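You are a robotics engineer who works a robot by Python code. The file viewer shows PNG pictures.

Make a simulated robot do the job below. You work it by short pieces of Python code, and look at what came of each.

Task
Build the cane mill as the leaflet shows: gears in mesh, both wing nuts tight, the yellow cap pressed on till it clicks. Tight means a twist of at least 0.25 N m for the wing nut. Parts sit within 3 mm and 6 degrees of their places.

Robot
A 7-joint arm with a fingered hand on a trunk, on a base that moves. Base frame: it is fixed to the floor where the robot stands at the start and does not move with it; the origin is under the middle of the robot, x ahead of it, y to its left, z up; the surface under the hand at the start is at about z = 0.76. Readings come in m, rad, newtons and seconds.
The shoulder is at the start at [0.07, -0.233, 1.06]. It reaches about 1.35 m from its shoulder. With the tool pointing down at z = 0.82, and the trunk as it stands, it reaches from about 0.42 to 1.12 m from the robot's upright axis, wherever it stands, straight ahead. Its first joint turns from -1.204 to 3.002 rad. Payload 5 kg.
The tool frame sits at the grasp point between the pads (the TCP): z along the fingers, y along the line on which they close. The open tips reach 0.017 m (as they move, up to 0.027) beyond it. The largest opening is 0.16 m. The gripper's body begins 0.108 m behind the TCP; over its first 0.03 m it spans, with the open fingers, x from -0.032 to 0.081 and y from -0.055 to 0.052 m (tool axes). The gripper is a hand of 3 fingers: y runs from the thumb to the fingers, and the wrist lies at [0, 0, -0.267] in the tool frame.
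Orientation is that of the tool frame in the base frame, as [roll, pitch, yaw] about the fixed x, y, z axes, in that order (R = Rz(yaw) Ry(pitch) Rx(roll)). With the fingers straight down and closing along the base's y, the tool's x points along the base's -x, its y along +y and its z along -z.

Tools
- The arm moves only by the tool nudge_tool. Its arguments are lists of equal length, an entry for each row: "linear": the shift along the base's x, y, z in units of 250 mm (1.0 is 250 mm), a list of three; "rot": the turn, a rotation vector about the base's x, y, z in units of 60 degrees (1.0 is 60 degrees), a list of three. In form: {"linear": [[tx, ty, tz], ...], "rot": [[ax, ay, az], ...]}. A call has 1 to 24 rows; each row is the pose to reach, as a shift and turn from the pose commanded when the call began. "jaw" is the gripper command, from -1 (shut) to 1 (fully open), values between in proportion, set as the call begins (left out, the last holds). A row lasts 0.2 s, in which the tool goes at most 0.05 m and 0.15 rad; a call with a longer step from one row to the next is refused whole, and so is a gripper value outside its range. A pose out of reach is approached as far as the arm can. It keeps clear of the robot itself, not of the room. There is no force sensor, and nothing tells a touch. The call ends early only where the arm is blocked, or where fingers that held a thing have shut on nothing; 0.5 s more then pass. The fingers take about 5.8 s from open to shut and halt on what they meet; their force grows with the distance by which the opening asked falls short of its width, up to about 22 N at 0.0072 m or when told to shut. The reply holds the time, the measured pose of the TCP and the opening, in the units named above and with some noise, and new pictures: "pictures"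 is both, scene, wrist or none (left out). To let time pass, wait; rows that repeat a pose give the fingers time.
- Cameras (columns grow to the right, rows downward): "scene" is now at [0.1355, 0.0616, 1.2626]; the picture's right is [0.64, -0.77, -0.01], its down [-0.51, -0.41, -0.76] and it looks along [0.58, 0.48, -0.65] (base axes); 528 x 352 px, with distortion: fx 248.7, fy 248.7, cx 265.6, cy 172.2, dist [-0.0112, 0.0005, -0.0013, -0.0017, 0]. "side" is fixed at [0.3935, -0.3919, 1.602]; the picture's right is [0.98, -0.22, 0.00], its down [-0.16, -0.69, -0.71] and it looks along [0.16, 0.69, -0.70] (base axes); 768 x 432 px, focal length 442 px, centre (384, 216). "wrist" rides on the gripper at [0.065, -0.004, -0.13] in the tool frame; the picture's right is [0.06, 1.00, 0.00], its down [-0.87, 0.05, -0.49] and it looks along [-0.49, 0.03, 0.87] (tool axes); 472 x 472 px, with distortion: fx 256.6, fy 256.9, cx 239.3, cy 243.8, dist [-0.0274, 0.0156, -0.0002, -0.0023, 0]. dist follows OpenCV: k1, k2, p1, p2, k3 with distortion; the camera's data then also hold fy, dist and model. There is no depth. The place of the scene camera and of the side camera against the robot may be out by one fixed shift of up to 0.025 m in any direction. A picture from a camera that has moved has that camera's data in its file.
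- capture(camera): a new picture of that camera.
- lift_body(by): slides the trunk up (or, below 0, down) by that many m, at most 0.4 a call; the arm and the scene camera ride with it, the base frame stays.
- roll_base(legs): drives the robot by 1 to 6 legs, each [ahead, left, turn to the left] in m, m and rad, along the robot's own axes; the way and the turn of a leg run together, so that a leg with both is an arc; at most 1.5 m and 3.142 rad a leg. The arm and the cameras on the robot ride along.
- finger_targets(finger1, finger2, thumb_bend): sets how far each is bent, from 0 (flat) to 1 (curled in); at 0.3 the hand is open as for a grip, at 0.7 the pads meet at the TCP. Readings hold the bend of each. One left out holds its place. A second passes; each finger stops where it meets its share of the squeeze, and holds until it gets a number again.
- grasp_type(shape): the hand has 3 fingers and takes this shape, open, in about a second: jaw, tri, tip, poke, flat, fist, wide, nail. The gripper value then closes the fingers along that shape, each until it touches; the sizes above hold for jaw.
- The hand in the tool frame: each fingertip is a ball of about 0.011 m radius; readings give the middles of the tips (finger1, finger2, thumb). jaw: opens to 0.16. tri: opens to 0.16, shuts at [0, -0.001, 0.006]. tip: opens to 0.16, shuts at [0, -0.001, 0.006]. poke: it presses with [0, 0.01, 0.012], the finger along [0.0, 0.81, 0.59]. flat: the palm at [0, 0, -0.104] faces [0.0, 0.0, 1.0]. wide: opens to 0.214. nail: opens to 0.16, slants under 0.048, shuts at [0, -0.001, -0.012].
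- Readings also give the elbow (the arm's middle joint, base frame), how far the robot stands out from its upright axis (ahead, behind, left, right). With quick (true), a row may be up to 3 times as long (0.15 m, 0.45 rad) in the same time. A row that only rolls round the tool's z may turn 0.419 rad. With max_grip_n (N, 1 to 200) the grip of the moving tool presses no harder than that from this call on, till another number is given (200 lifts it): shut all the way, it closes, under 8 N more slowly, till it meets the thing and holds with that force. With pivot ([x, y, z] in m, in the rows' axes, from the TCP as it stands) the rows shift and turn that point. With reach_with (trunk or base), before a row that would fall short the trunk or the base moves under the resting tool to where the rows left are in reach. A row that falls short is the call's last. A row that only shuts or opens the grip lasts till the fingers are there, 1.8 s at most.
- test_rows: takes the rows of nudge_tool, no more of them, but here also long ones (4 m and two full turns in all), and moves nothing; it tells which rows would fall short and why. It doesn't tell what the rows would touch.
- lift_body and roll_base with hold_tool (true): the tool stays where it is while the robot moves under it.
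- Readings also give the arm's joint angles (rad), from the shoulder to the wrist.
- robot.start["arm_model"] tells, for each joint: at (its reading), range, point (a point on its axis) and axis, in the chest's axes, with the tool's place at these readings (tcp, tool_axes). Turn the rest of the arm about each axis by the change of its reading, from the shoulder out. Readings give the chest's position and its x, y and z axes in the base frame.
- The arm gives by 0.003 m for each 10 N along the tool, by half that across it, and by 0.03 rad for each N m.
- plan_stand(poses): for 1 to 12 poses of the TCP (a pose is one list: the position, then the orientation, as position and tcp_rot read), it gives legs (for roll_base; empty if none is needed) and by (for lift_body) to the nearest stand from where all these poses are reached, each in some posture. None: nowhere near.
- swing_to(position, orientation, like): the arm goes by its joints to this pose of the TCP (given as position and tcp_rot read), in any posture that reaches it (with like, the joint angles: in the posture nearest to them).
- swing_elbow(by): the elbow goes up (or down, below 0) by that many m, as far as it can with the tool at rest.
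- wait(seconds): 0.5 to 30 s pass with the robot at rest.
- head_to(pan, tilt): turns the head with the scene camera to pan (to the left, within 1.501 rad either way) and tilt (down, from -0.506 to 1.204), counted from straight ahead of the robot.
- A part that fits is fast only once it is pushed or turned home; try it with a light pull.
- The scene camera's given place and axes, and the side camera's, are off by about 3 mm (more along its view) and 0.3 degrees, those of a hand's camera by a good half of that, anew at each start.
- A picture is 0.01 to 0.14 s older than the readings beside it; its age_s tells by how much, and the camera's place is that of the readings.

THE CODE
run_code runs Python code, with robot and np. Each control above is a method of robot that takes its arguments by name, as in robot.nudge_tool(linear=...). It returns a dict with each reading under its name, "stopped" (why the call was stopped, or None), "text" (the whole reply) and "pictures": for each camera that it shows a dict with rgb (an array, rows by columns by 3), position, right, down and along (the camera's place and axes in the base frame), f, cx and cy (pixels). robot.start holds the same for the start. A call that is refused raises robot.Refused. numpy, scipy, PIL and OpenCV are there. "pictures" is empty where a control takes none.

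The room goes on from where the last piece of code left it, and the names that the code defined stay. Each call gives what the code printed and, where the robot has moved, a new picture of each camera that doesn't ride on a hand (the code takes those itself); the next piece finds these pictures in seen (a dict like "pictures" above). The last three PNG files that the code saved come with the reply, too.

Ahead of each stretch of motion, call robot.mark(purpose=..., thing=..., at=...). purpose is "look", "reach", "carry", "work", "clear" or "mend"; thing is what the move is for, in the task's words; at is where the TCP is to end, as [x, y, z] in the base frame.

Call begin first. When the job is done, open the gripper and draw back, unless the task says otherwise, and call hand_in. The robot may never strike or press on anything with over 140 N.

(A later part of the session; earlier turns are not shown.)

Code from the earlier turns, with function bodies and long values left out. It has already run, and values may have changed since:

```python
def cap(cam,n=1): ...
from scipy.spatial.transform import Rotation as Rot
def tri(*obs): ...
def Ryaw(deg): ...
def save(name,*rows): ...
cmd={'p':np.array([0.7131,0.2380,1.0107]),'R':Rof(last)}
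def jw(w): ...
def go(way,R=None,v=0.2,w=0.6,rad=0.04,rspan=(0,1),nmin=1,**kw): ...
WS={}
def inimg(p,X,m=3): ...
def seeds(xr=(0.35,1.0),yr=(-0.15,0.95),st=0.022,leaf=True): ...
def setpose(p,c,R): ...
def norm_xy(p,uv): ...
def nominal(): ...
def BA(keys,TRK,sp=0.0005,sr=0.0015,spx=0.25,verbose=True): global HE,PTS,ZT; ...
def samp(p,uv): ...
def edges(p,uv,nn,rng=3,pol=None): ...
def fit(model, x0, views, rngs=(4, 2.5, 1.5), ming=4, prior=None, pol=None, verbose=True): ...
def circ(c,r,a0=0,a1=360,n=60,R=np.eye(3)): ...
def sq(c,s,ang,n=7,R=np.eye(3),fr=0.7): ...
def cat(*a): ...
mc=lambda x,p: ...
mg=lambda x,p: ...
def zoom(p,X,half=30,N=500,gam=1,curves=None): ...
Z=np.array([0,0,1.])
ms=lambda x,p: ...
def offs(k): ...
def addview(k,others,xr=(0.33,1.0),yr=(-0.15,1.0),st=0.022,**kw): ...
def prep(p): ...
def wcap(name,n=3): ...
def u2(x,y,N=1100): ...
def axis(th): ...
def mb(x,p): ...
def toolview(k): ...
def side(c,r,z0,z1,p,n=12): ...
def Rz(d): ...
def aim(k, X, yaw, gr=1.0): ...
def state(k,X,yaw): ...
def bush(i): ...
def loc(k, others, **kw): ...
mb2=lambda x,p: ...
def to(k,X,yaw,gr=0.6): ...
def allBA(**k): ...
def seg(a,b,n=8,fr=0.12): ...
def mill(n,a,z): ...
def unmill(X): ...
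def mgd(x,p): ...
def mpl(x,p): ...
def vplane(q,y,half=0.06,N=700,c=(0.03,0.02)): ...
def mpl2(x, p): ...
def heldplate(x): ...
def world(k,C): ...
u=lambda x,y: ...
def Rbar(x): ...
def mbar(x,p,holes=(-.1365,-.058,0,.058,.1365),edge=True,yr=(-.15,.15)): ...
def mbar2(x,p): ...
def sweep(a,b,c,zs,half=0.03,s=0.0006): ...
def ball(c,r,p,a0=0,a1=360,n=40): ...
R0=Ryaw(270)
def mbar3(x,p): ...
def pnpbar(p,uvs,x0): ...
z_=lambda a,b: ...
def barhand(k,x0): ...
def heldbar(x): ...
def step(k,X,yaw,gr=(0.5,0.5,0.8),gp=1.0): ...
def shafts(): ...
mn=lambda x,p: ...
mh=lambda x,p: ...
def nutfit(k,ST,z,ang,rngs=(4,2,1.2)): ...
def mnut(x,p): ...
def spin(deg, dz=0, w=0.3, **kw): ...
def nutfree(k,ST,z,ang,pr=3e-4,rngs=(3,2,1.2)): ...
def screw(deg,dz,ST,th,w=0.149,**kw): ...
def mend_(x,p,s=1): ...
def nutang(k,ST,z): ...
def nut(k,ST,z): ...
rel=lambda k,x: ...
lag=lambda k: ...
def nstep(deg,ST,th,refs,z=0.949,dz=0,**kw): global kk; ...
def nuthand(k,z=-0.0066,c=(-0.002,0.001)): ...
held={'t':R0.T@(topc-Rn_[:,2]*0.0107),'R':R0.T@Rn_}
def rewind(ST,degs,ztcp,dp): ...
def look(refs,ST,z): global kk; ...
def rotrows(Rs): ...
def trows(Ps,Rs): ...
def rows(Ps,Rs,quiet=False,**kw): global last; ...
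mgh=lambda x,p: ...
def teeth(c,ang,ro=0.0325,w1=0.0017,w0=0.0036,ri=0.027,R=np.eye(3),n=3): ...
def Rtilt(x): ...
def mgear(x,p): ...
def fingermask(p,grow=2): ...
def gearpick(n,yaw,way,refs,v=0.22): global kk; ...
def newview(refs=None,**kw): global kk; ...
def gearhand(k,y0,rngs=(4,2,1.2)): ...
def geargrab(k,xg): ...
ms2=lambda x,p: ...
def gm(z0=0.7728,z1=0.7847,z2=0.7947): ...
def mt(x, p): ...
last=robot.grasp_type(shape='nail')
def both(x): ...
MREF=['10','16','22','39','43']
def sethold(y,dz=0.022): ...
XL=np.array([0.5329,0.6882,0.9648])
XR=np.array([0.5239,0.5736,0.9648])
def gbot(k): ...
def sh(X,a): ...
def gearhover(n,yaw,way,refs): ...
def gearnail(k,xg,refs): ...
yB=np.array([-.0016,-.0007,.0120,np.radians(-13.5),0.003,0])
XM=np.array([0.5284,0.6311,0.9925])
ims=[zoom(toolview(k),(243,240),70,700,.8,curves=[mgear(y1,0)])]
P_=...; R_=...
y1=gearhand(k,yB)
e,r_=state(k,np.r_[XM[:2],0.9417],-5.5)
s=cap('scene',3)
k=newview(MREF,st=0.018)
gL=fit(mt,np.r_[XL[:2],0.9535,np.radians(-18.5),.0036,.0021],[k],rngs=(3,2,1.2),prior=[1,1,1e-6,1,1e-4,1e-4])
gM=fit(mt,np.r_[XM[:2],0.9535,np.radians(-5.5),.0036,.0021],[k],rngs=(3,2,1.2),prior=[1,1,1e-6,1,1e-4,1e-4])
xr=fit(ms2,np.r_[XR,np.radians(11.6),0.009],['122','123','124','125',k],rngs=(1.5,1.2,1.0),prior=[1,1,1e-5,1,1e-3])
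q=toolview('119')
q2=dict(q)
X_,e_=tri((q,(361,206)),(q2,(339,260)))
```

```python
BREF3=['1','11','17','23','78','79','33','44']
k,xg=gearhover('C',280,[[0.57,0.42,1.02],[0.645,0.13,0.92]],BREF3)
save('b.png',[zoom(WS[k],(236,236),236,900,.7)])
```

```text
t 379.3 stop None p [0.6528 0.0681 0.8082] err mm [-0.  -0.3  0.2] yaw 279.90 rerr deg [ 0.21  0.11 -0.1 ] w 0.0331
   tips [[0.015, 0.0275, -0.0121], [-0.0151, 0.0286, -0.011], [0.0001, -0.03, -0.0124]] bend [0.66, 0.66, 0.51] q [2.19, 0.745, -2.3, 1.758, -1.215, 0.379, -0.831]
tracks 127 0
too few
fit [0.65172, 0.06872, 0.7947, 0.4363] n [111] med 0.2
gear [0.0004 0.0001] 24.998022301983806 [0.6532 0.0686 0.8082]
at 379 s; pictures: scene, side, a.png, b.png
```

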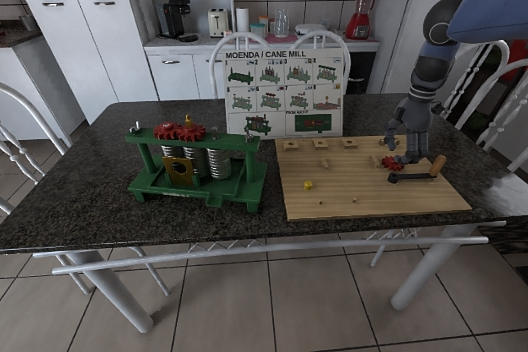

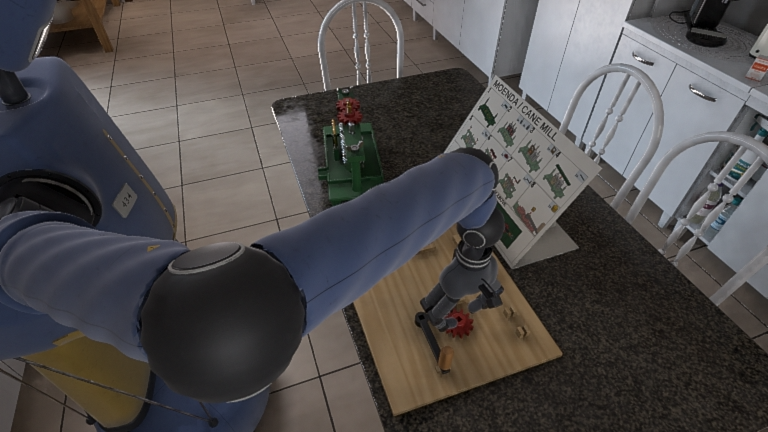

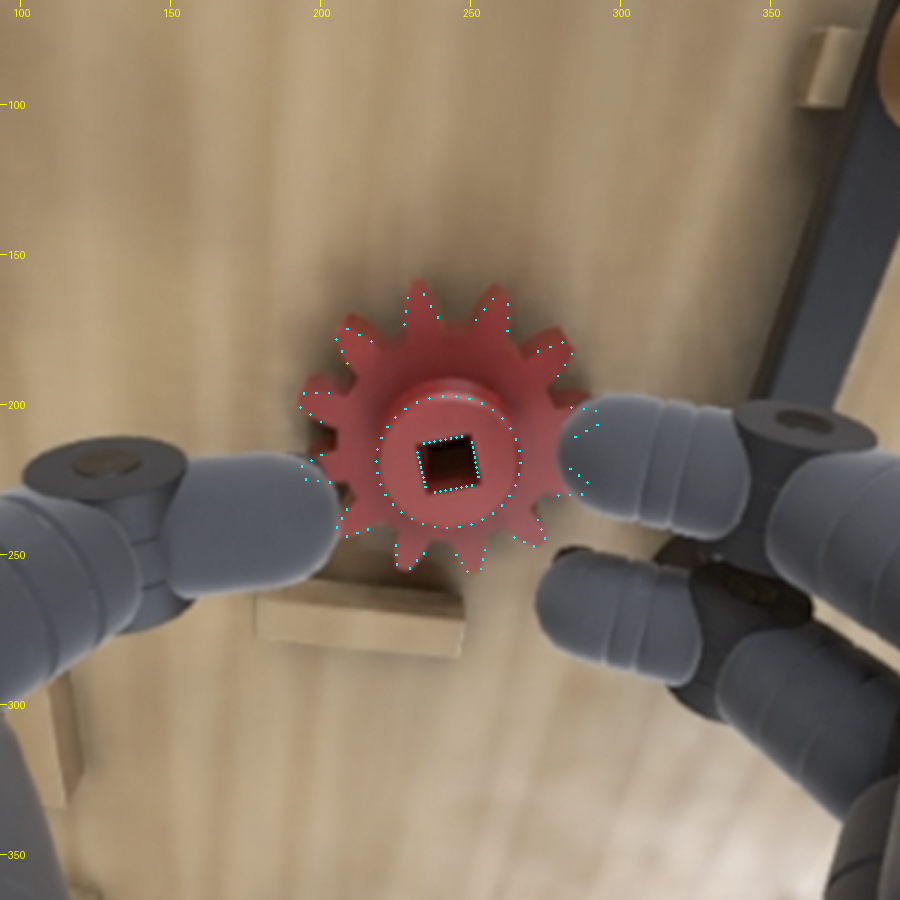

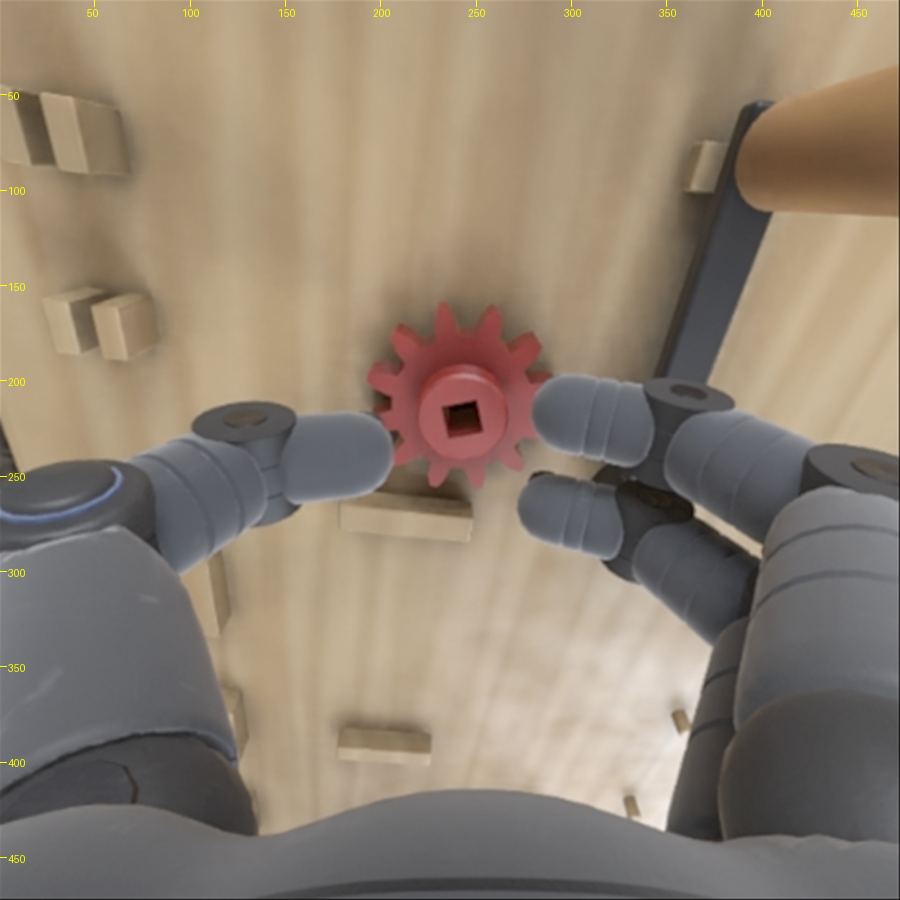

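```python
kC,xgC=k,xg
def mcr(x,p=None):
    # x=[cx,cy,hub top z,angle,arm top z,arm half width,hub r,hole]
    c=np.array(x[:3]);d=np.array([np.sin(x[3]),-np.cos(x[3]),0]);t=np.array([np.cos(x[3]),np.sin(x[3]),0]);ca=np.r_[x[:2],x[4]]
    return cat(sq(c,x[7],x[3],n=8),circ(c,x[6],np.degrees(x[3])-45,np.degrees(x[3])+225,n=30),*[seg(ca+d*.018+s*t*x[5],ca+d*.095+s*t*x[5],n=24,fr=0) for s in(-1,1)])
xc=fit(mcr,[.579,.091,.790,np.radians(6.5),.788,.008,.0135,.0113],['79','127','17','1'],rngs=(4,2.5,1.5,1.2),prior=[1]*8);print(np.degrees(xc[3]))
save('a.png',[zoom(WS[j],[.585,.04,.79],h,620,.6,curves=[mcr(xc)]) for j,h in [('79',135),('127',130),('17',110)]])
```

```text
fit [0.5799, 0.09169, 0.79202, 0.11468, 0.7908, 0.00777, 0.01382, 0.01133] n [109, 14, 94, 83] med 0.16
6.570945016057628
at 379 s; pictures: a.png
```

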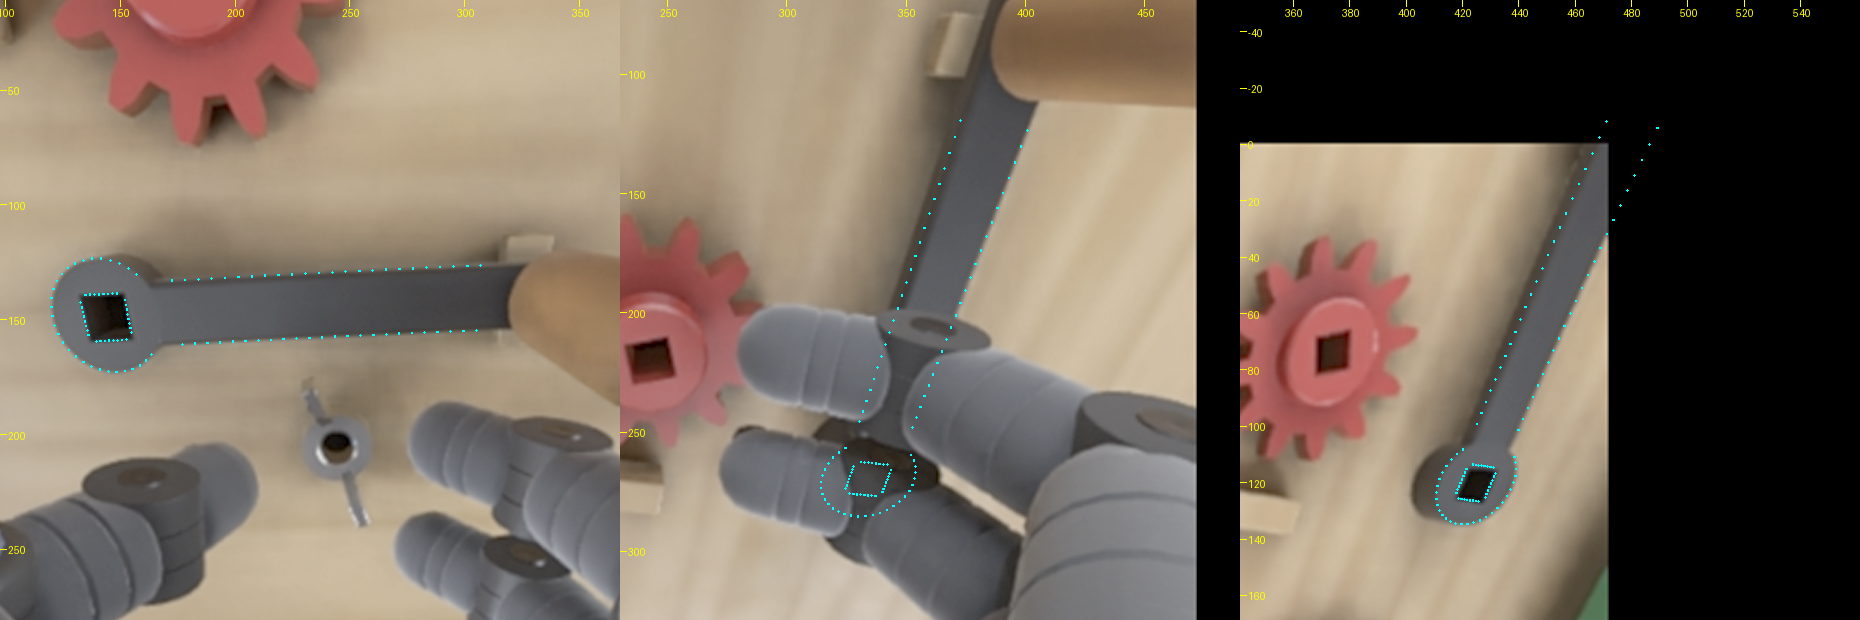

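```python
k1,y=gearnail(kC,xgC,None)
if last['grip_width']<0.022 and last['position'][2]<0.7835:
    robot.mark(purpose='carry',thing='gear',at=[0.5255,0.5737,0.9515])
    go(cmd['p']+Z*0.016,v=0.025)
    k=newview();y1=gearhand(k,y)
    save('a.png',[zoom(toolview(j),(243,225),70,700,.8,curves=[mgear(y,0)]) for j in(k1,k)])
else: save('a.png',[zoom(toolview(k1),(243,225),70,700,.8,curves=[mgear(y,0)])])
```

```text
t 382.0 stop None p [0.6526 0.0688 0.7821] err mm [-0.4 -0.1 -0. ] yaw 279.90 rerr deg [ 0.21  0.11 -0.1 ] w 0.0205
   tips [[0.0147, 0.0207, -0.0118], [-0.0152, 0.0182, -0.0113], [-0.0001, -0.0253, -0.0131]] bend [0.71, 0.72, 0.54] q [2.155, 0.749, -2.3, 1.761, -1.192, 0.347, -0.82]
t 383.0 stop None p [0.6524 0.0689 0.782 ] err mm [-0.6  0.   1.9] yaw 279.90 rerr deg [ 0.19  0.22 -0.1 ] w 0.0188
   tips [[0.0146, 0.0187, -0.0116], [-0.015, 0.0178, -0.0116], [0.0006, -0.0245, -0.013]] bend [0.71, 0.72, 0.54] q [2.154, 0.749, -2.299, 1.759, -1.194, 0.349, -0.822]
[0.6526 0.0692 0.7826]
128 gear in hand [-0.18 -1.13 12.32] [14.79  0.25 -0.07]
[np.float64(0.02289969395730938), np.float64(0.02388630871973065), np.float64(0.02468727688278731)]
t 384.4 stop None p [0.6524 0.0693 0.7966] err mm [-0.6  0.4  0.5] yaw 279.90 rerr deg [ 0.21  0.11 -0.1 ] w 0.0174
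   tips [[0.0148, 0.0195, -0.0102], [-0.0146, 0.0165, -0.0113], [0.0006, -0.0245, -0.013]] bend [0.71, 0.72, 0.55] q [2.169, 0.749, -2.292, 1.759, -1.211, 0.361, -0.826]
129 gear in hand [-0.7  -1.66 12.32] [15.65  0.15 -0.19]
at 384 s; pictures: scene, side, a.png
```

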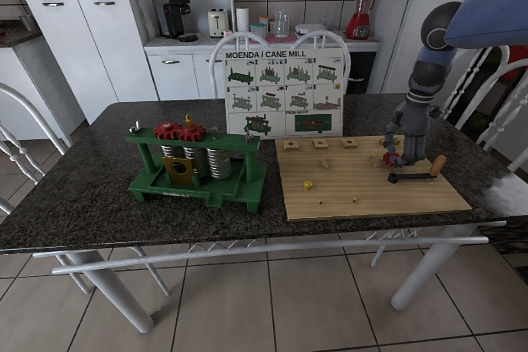

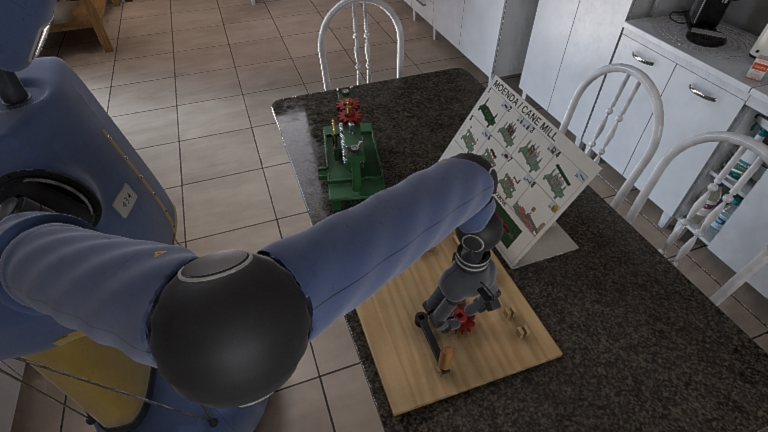

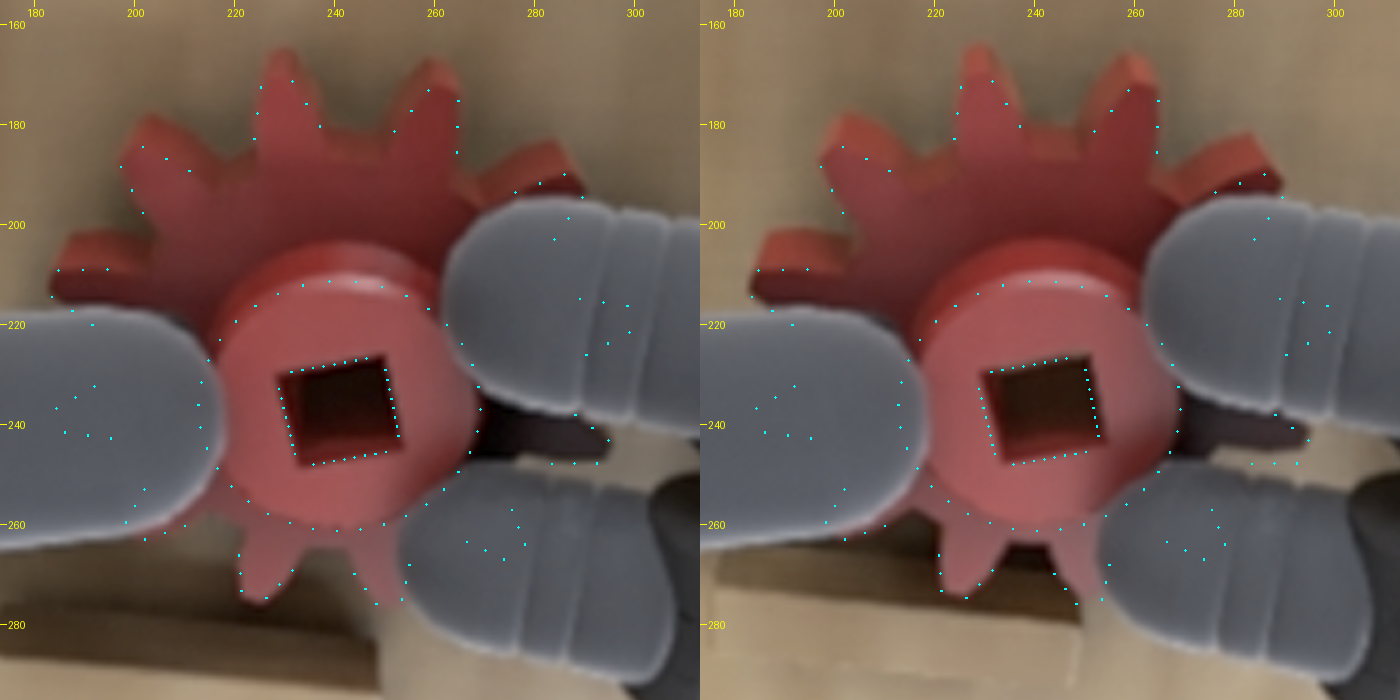

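```python
yC=np.array([-.0006,-.0015,.0120,np.radians(15.7),0.003,0]);sethold(yC)
XR=np.array([0.5238,0.5738,0.9648])
Rt=Ryaw(270+11.2-15.7);P_=XR+Z*0.007-Rt@held['t']-[0.0003,0.0008,0.0005]
go([cmd['p']+[0,0.02,0.11],[0.57,0.33,1.015],P_+[0.005,-0.05,0.035],P_+Z*0.025,P_],Rt,v=0.2,rad=0.07)
k=newview(MREF,st=0.018);y1=gearhand(k,yC);state(k,XR,11.2)
save('a.png',[zoom(WS[k],(236,236),236,900,.8,curves=[shafts(),mt(gM,0)]),zoom(toolview(k),(243,225),65,900,.8,curves=[mgear(y1,0)])])
```

```text
t 389.1 stop None p [0.5246 0.5752 0.9817] err mm [0.4 0.8 0.4] yaw 265.46 rerr deg [-0.17  0.05 -0.04] w 0.0177
   tips [[0.0148, 0.0195, -0.0102], [-0.0148, 0.0172, -0.012], [0.0006, -0.0245, -0.013]] bend [0.71, 0.72, 0.55] q [2.309, 0.106, -1.911, 1.761, -1.178, 0.668, 0.169]
tracks 130 292
loc 130 [ 0.05 -0.26 -0.64  0.17  0.58  0.41] med px 0.018
130 gear in hand [-0.35 -1.58 12.  ] [15.51  0.08 -0.15]
held - target mm [-0.82 -0.01  7.09] deg [0.03 0.04 0.01]
at 389 s; pictures: scene, side, a.png
```

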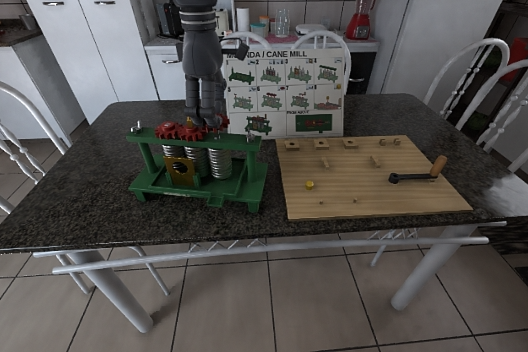

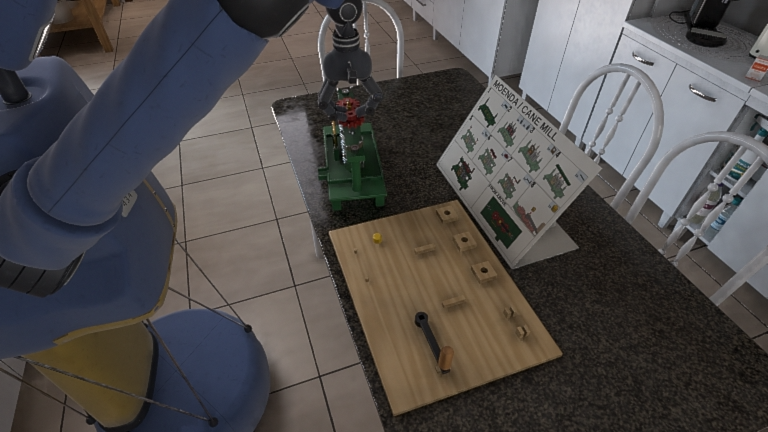

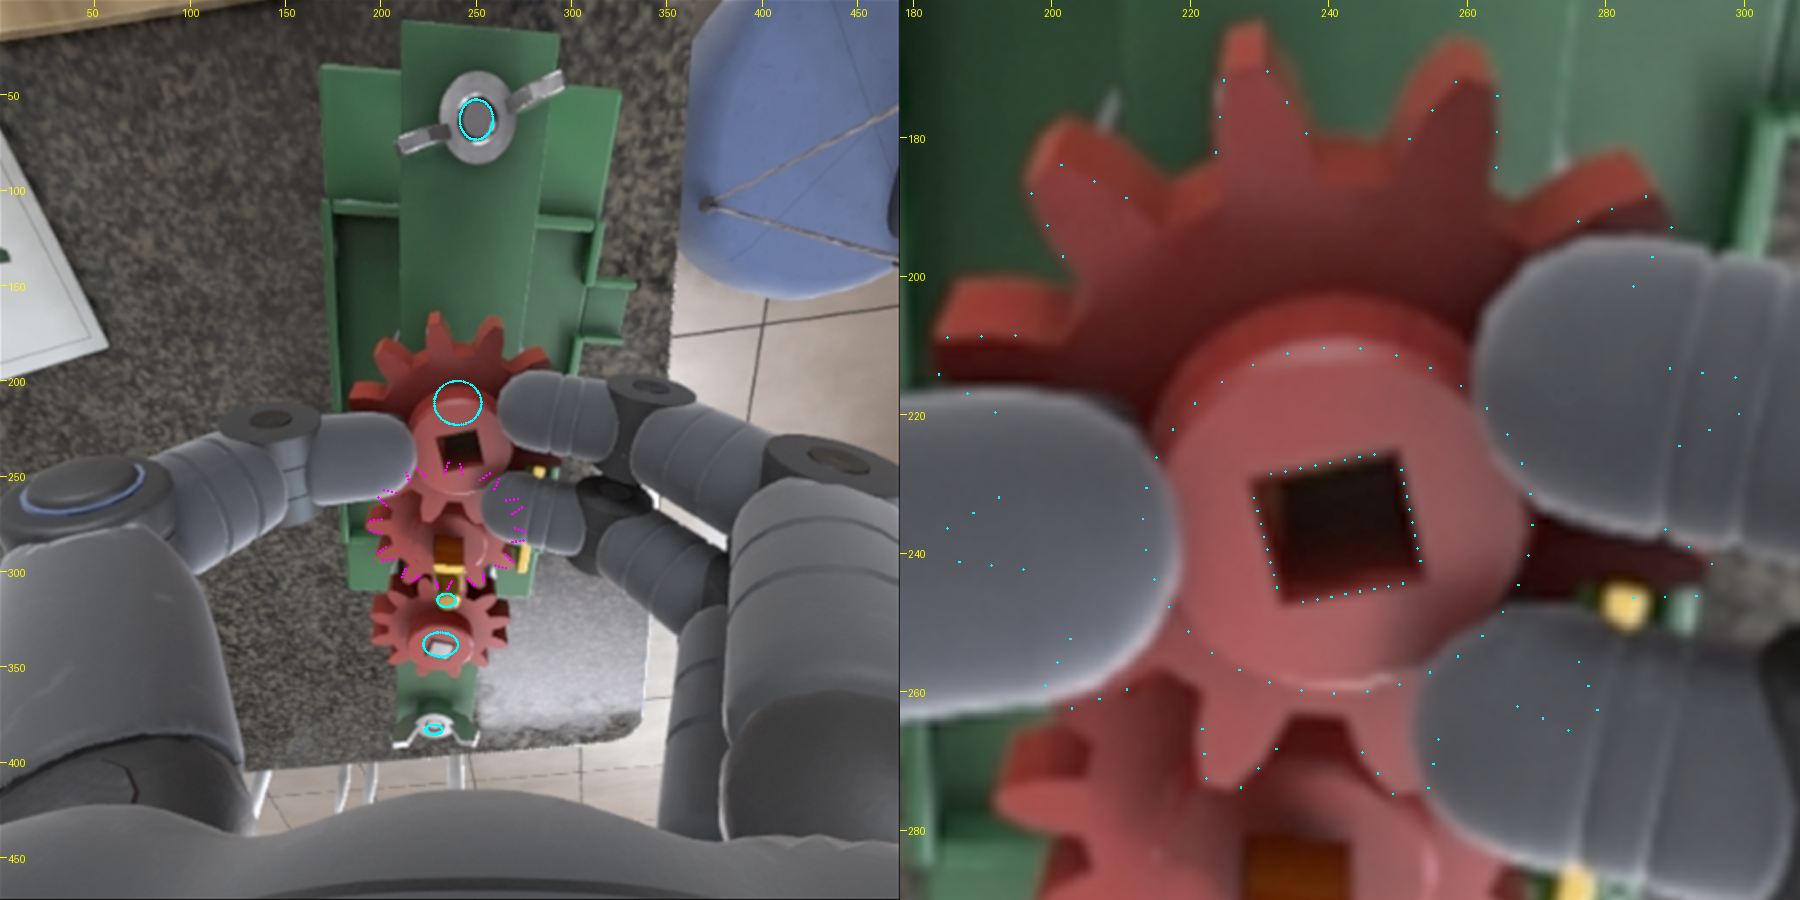

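```python
P_=cmd['p']+[0.0003,0,-0.0131]
go([P_+Z*0.008,P_],v=0.022)
k=newview(MREF,st=0.018);y1=gearhand(k,yC);e,r_=state(k,XR-Z*.006,11.2)
ims=[zoom(toolview(k),(243,245),75,700,.8,curves=[mgear(y1,0)])]
if e[2]<0.0015:
    go(cmd['p']-Z*(0.9588+e[2]-0.9390),v=0.022)
    k=newview(MREF,st=0.018);y1=gearhand(k,yC);e,r_=state(k,np.r_[XR[:2],0.9417],11.2)
    ims.append(zoom(toolview(k),(243,245),75,700,.8,curves=[mgear(y1,0)]))
save('a.png',ims)
```

```text
t 390.1 stop None p [0.5243 0.5749 0.9694] err mm [-0.2  0.5  1.2] yaw 265.46 rerr deg [-0.17 -0.02 -0.04] w 0.0177
   tips [[0.0148, 0.0195, -0.0102], [-0.0148, 0.0172, -0.012], [0.0006, -0.0245, -0.013]] bend [0.71, 0.72, 0.55] q [2.293, 0.106, -1.913, 1.77, -1.171, 0.648, 0.178]
tracks 131 286
loc 131 [-0.47  0.45 -0.13  0.51 -0.71  0.11] med px 0.017
131 gear in hand [-0.29 -1.62 12.01] [15.46  0.08 -0.26]
held - target mm [-0.37 -0.06 -0.13] deg [ 0.04 -0.05  0.02]
t 391.5 stop None p [0.5244 0.5756 0.9523] err mm [-0.1  1.2  3.8] yaw 265.46 rerr deg [-0.06 -0.03 -0.04] w 0.018
   tips [[0.0149, 0.0192, -0.0122], [-0.0148, 0.0172, -0.012], [0.0006, -0.0245, -0.013]] bend [0.71, 0.72, 0.55] q [2.271, 0.106, -1.916, 1.782, -1.162, 0.62, 0.19]
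tracks 132 253
loc 132 [-0.72 -0.42  0.27 -0.45 -0.1   0.82] med px 0.019
132 gear in hand [-0.89 -2.14 12.  ] [17.2   0.15 -0.04]
held - target mm [-0.44 -0.13  0.52] deg [ 0.09 -0.11 -0.01]
at 392 s; pictures: scene, side, a.png
```

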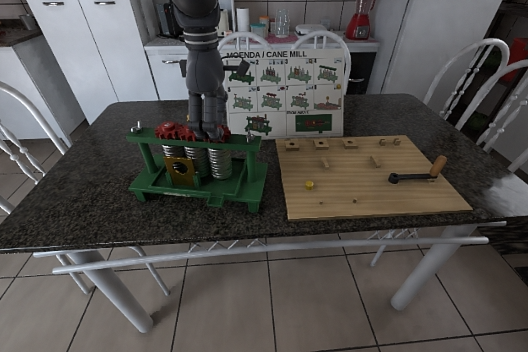

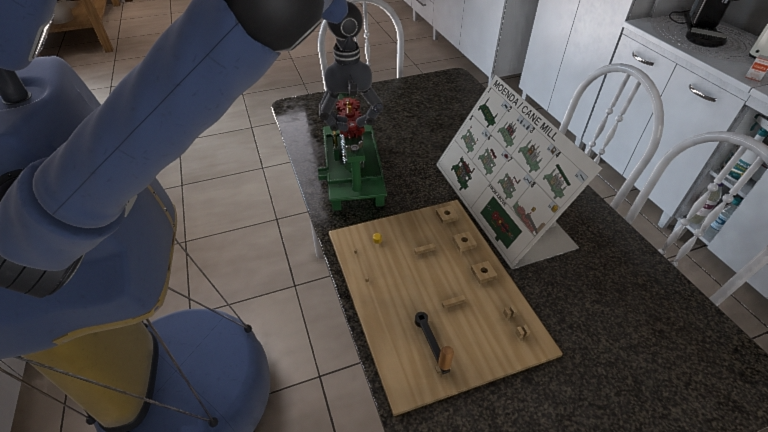

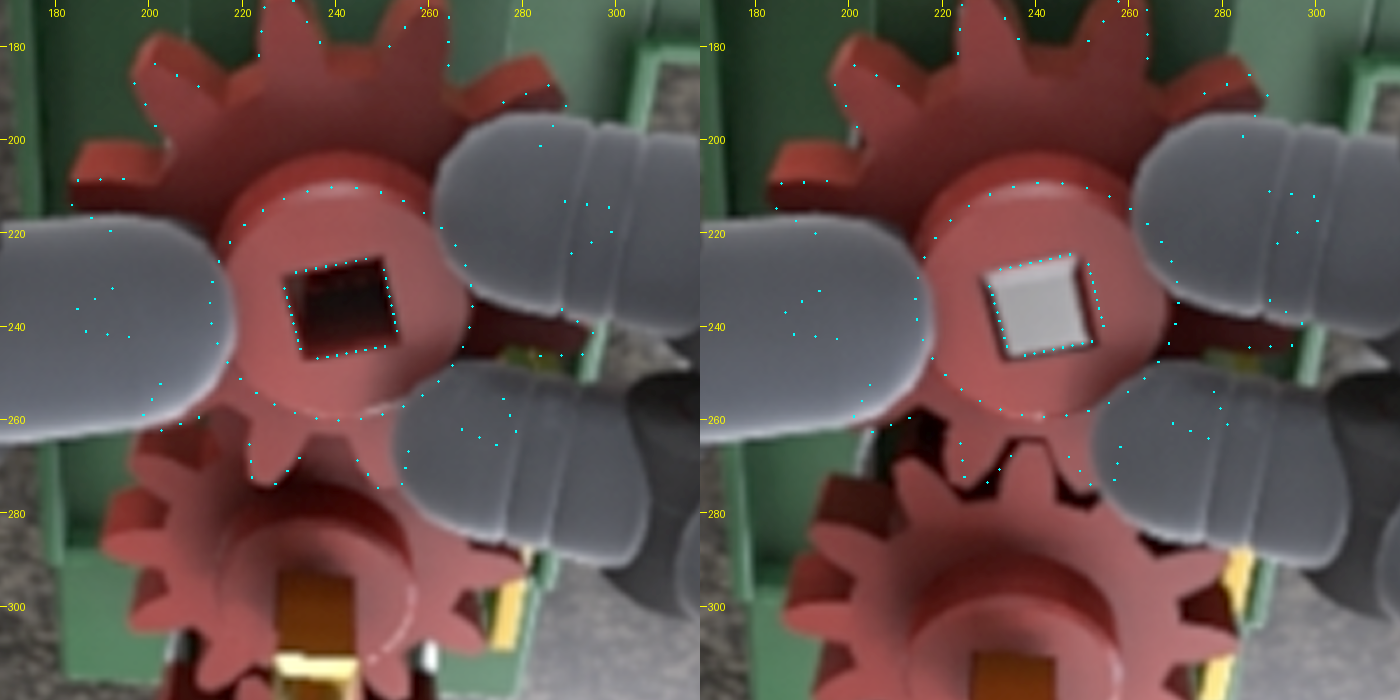

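```python
robot.mark(purpose='clear',thing='gear',at=[0.527,0.565,1.02])
go(cmd['p']+Z*0.003,v=0.03,quiet=True)
go(cmd['p']+Z*0.003,nmin=3,jaw=jw(0.030),quiet=True)
go([cmd['p']+Z*0.05,[0.527,0.565,1.02]],267,v=0.15,rad=.02,rspan=(.5,1))
k=newview(MREF,st=0.018)
GT=[fit(mt,np.r_[X[:2],0.9535,np.radians(a),.0036,.0021],[k],rngs=(3,2,1.2),prior=[1,1,1e-6,1,1e-4,1e-4]) for X,a in[(XL,-18.6),(XM,-5.6),(XR,11.2)]];print([np.degrees(x[3]) for x in GT])
s=cap('scene',6);sd=cap('side',6)
save('a.png',[zoom(WS[k],(243,240),100,800,.8,curves=[mt(x,0) for x in GT]),zoom(s,(195,150),75,800,.7)])
def armlines(x,zs,hw):
    d=np.array([np.sin(x[3]),-np.cos(x[3]),0]);t=np.array([np.cos(x[3]),np.sin(x[3]),0])
    return [cat(*[seg(np.r_[x[:2],z]+d*.015+s_*t*hw,np.r_[x[:2],z]+d*.125+s_*t*hw,n=40,fr=0) for s_ in(-1,1)]) for z in zs]
save('b.png',[zoom(WS['127'],(375,110),60,640,.55,curves=armlines(xc,[.7908,.7828],.007)),zoom(WS['17'],(430,90),50,640,.55,curves=armlines(xc,[.7908,.7828],.007)),zoom(s,(417,172),34,640,.6)])
save('c.png',[zoom(s,(285,95),65,900,.9)])
```

```text
t 395.0 stop None p [0.5277 0.5671 1.021 ] err mm [0.7 2.1 1. ] yaw 267.12 rerr deg [ 0.11 -0.03  0.12] w 0.03
   tips [[0.0154, 0.0255, -0.0113], [-0.0154, 0.0246, -0.012], [0.0, -0.0271, -0.0136]] bend [0.68, 0.68, 0.53] q [2.36, 0.117, -1.916, 1.735, -1.194, 0.728, 0.101]
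tracks 133 323
loc 133 [-0.87 -0.    0.69 -1.38  0.78 -1.14] med px 0.019
fit [0.53369, 0.68885, 0.9535, -0.32653, 0.00361, 0.00212] n [90] med 0.16
fit [0.52863, 0.63132, 0.9535, -0.09991, 0.0036, 0.00211] n [55] med 0.16
fit [0.52412, 0.57381, 0.9535, 0.1915, 0.00361, 0.00213] n [83] med 0.17
[np.float64(-18.708577574374438), np.float64(-5.7245904921807265), np.float64(10.972009134116062)]
at 395 s; pictures: scene, side, a.png, b.png, c.png
```

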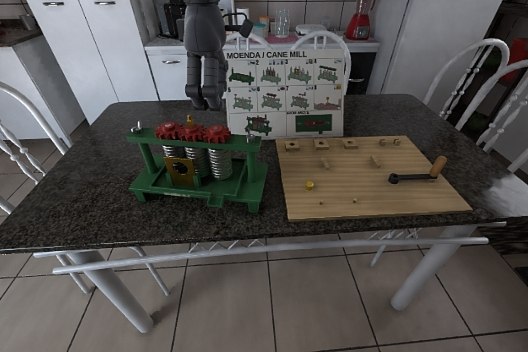

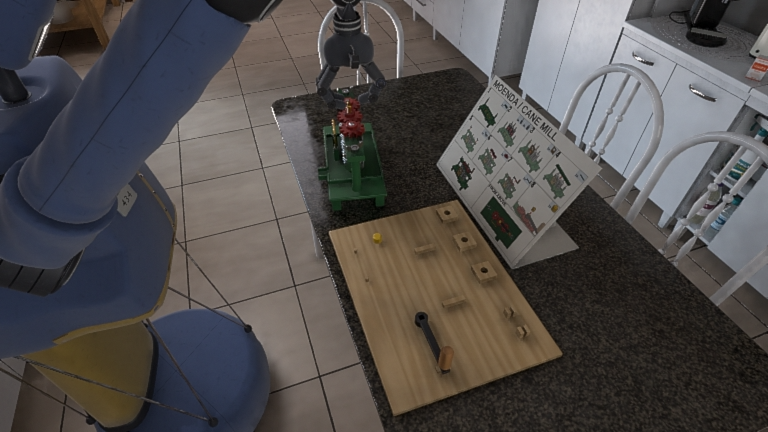

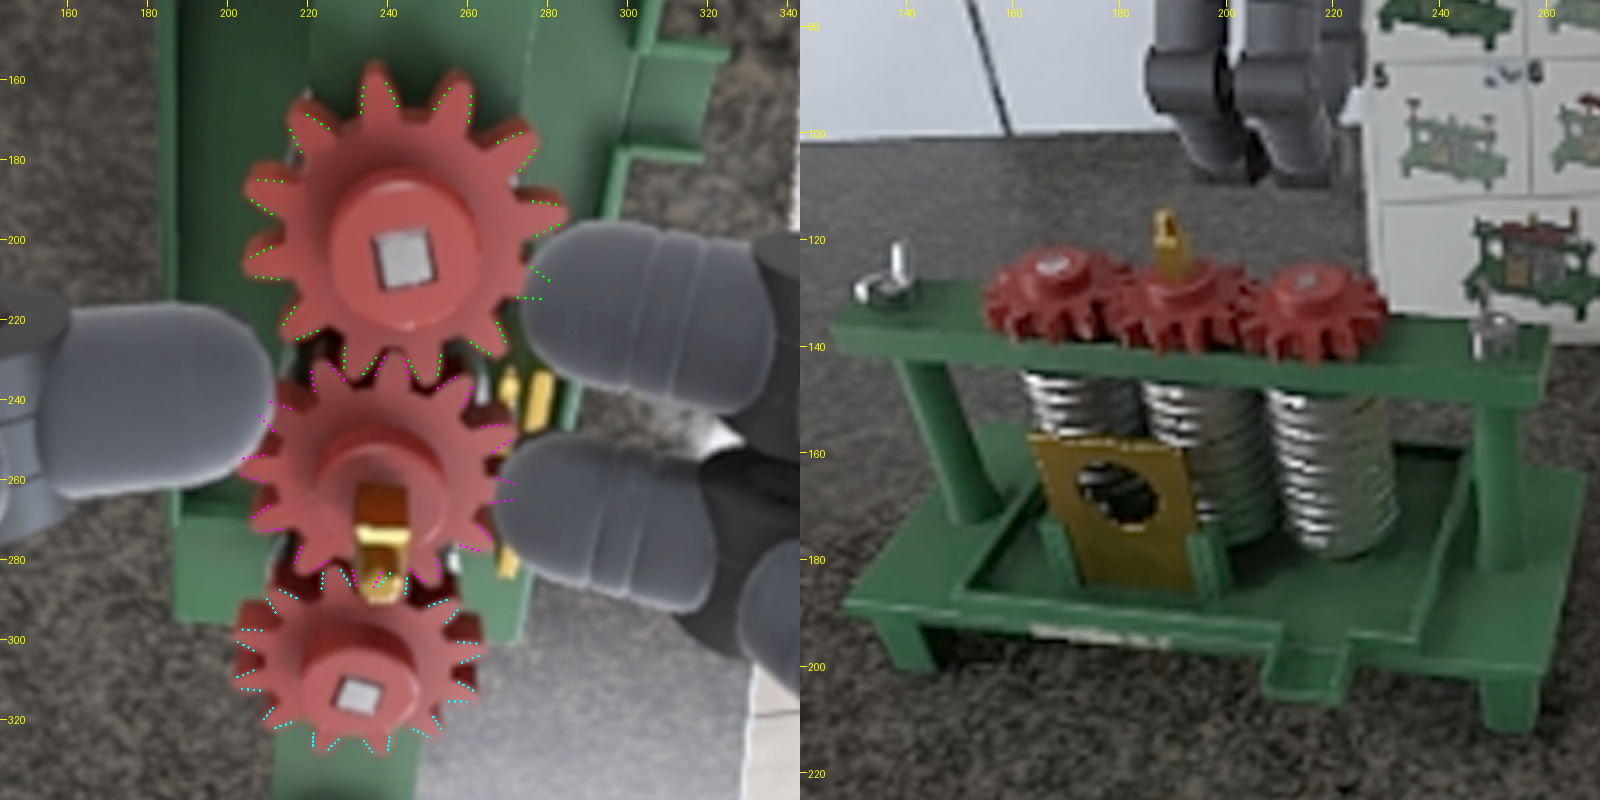

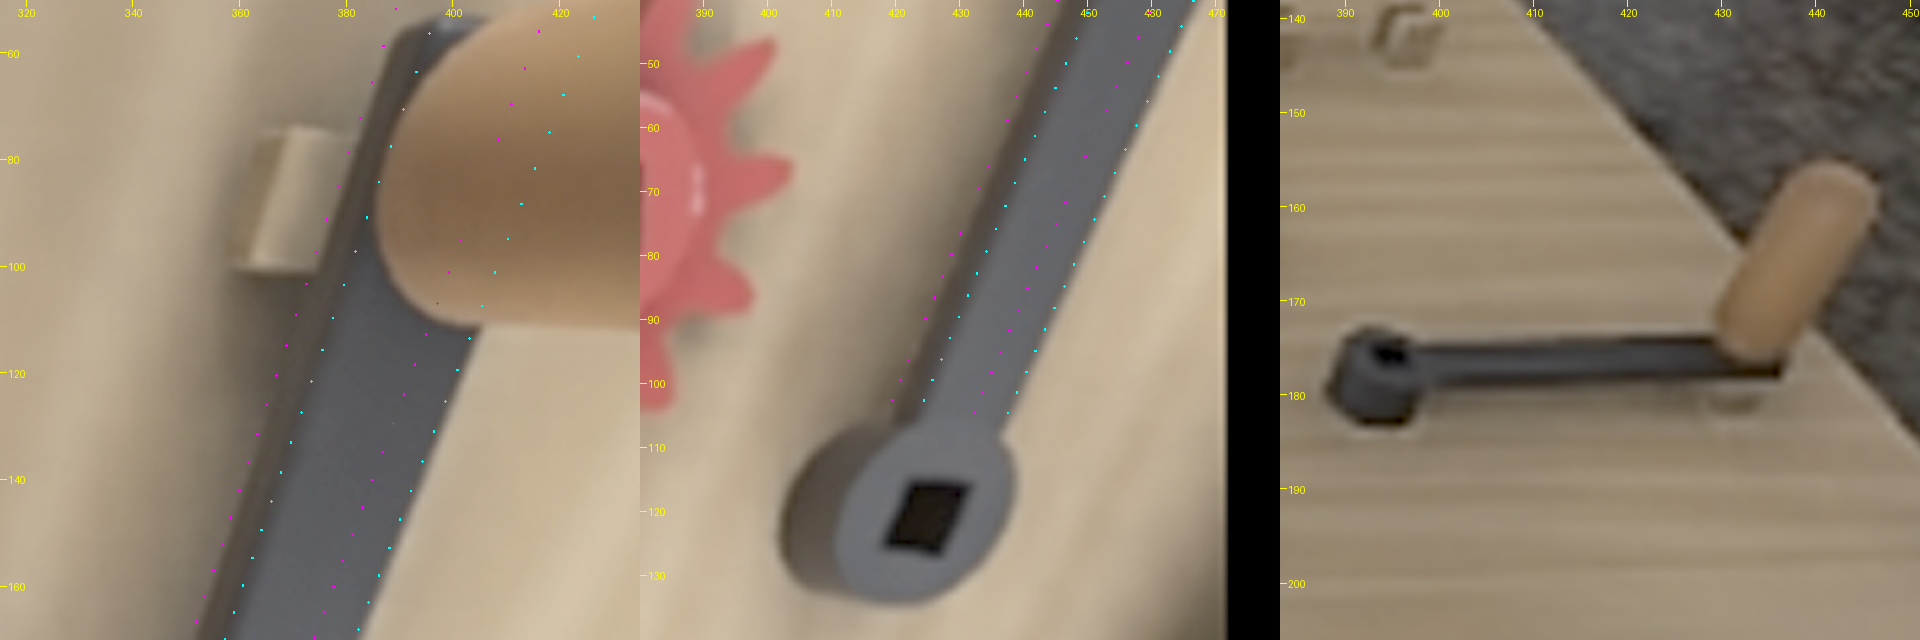

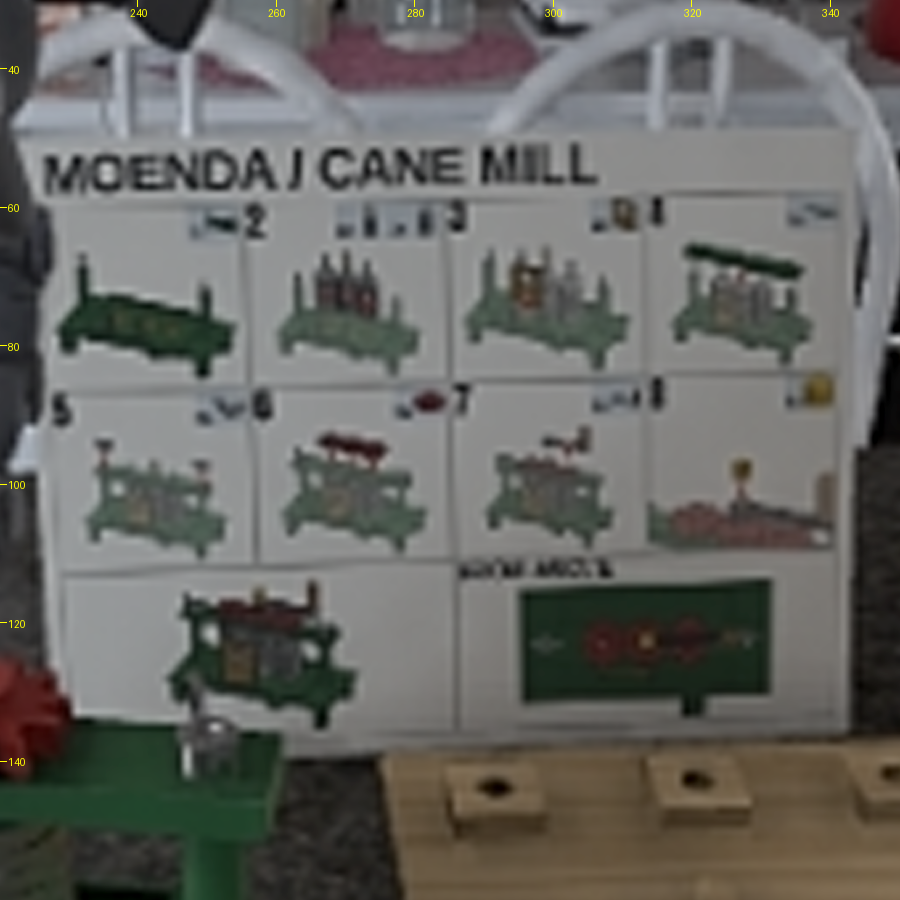

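```python
def cdir(a): return np.array([np.sin(a),-np.cos(a),0])
G_=xc[:3]+cdir(xc[3])*0.057
robot.mark(purpose='reach',thing='crank',at=[G_[0],G_[1],0.775])
P_=np.r_[G_[:2]-[0.0008,0],0.803]
go([[0.555,0.38,1.01],[0.584,0.07,0.90],P_+Z*.04,P_],Rot.from_rotvec([-.002,-0.001,0]).as_matrix()@Ryaw(276.6),v=0.21,rad=0.07,rspan=(.1,.9),jaw=jw(0.025))
k=newview(BREF3,st=0.018)
def mcr(x,p=None,amax=0.06):
    # x=[cx,cy,top z,angle,rx,ry]
    R=Rtilt(x)@Rz(np.degrees(x[3]));c=np.array(x[:3]);d=-R[:,1];t=R[:,0]
    return cat(sq(c,.0113,0,n=8,R=R),circ(c,.0138,-10,190,n=24,R=R),*[seg(c+d*.018+s*t*.007,c+d*amax+s*t*.007,n=20,fr=0) for s in(-1,1)])
xk=fit(mcr,np.r_[xc[:2],.7908,xc[3]],[k],rngs=(4,2,1.2),prior=[1,1,1e-6,1]);print(np.degrees(xk[3]),WS[k]['bp'],np.degrees(Rot.from_matrix(WS[k]['bR']@Ryaw(276.6).T).as_rotvec()))
save('a.png',[zoom(WS[k],(236,236),236,900,.7),zoom(WS[k],(240,250),90,900,.6,curves=[mcr(xk)])])
```

```text
t 399.5 stop None p [0.5855 0.0352 0.8035] err mm [-0.1  0.1  0.5] yaw 276.58 rerr deg [-0.17  0.06 -0.02] w 0.0243
   tips [[0.0153, 0.023, -0.011], [-0.0156, 0.0225, -0.0114], [-0.0005, -0.0241, -0.0128]] bend [0.69, 0.69, 0.55] q [2.248, 0.869, -2.314, 1.915, -1.253, 0.318, -0.749]
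tracks 134 0
too few
fit [0.57877, 0.09161, 0.7908, 0.08988] n [96] med 0.13
5.149565473701581 [0.5856 0.0356 0.8041] [-0.2842  0.042  -0.0858]
at 400 s; pictures: scene, side, a.png
```

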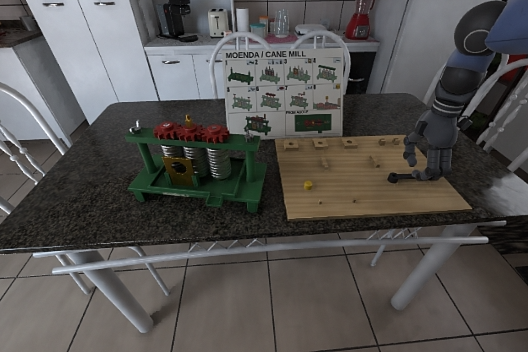

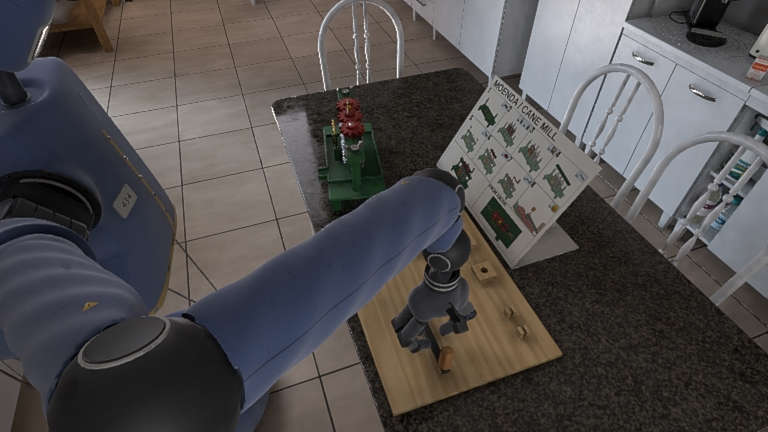

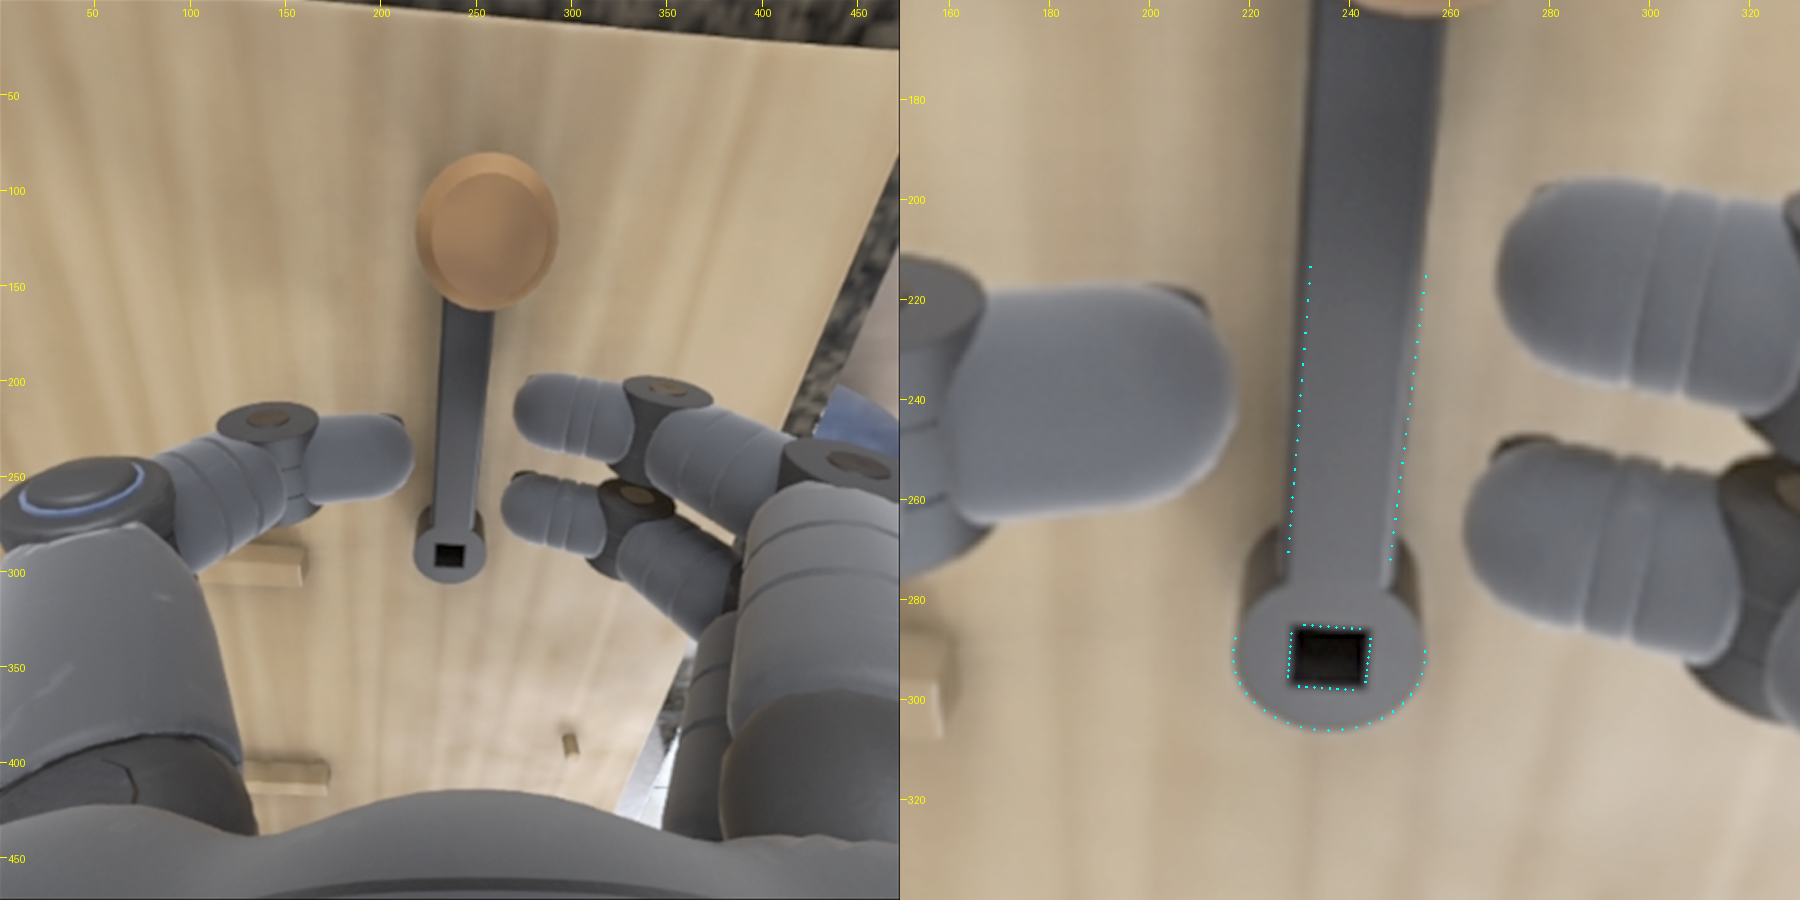

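```python
Xh,e_=tri((WS['134'],(257,121)),(WS['79'],(391,162)));print(Xh,e_)
xh=fit(mc,np.r_[Xh,.009],['134','79'],rngs=(4,2,1.2),ming=2,prior=[1,1,1,1])
xo=fit(mc,np.r_[xh[:2],xh[2]-.003,.012],['134'],rngs=(5,3,2,1.2),prior=[1,1,1e-6,1])
xb=fit(lambda x,p:cat(sq(x[:3],.011,xc[3],n=8),circ(x[:3],x[3],-5,195,n=30)),np.r_[xk[:3],.0138],['134'],rngs=(2,1.2),prior=[1,1,1e-6,1])
d_=xo[:2]-xb[:2];LH=np.linalg.norm(d_);ang=np.arctan2(d_[0],-d_[1]);HZ=xo[2]-.7908;HR=xo[3];print(LH,np.degrees(ang),HZ,HR)
def mcr(x,p=None,arm=True):
    R=Rtilt(x)@Rz(np.degrees(x[3]));c=np.array(x[:3]);d=-R[:,1];t=R[:,0]
    return cat(sq(c,.011,0,n=8,R=R),circ(c,xb[3],-10,190,n=30,R=R),circ(c+d*LH+R[:,2]*HZ,HR,n=40,R=R),*[seg(c+d*.022+s*t*.0072-R[:,2]*.001,c+d*.085+s*t*.0072-R[:,2]*.001,n=20,fr=0) for s in(-1,1)])
xk=np.r_[xb[:3],ang,0,0]
save('a.png',[zoom(WS[k],(243,195),125,1000,.6,curves=[mcr(xk)])])
```

```text
[ 0.5916 -0.0227  0.8485] [0.0006, 0.0006]
fit [0.59199, -0.02227, 0.85007, 0.00917] n [14, 56] med 0.09
fit [0.59118, -0.02159, 0.84707, 0.01181] n [60] med 0.11
fit [0.5788, 0.09158, 0.7908, 0.01388] n [62] med 0.08
0.11384053634879285 6.2437084574861 0.056267544580729134 0.011807115968141442
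at 400 s; pictures: a.png
```

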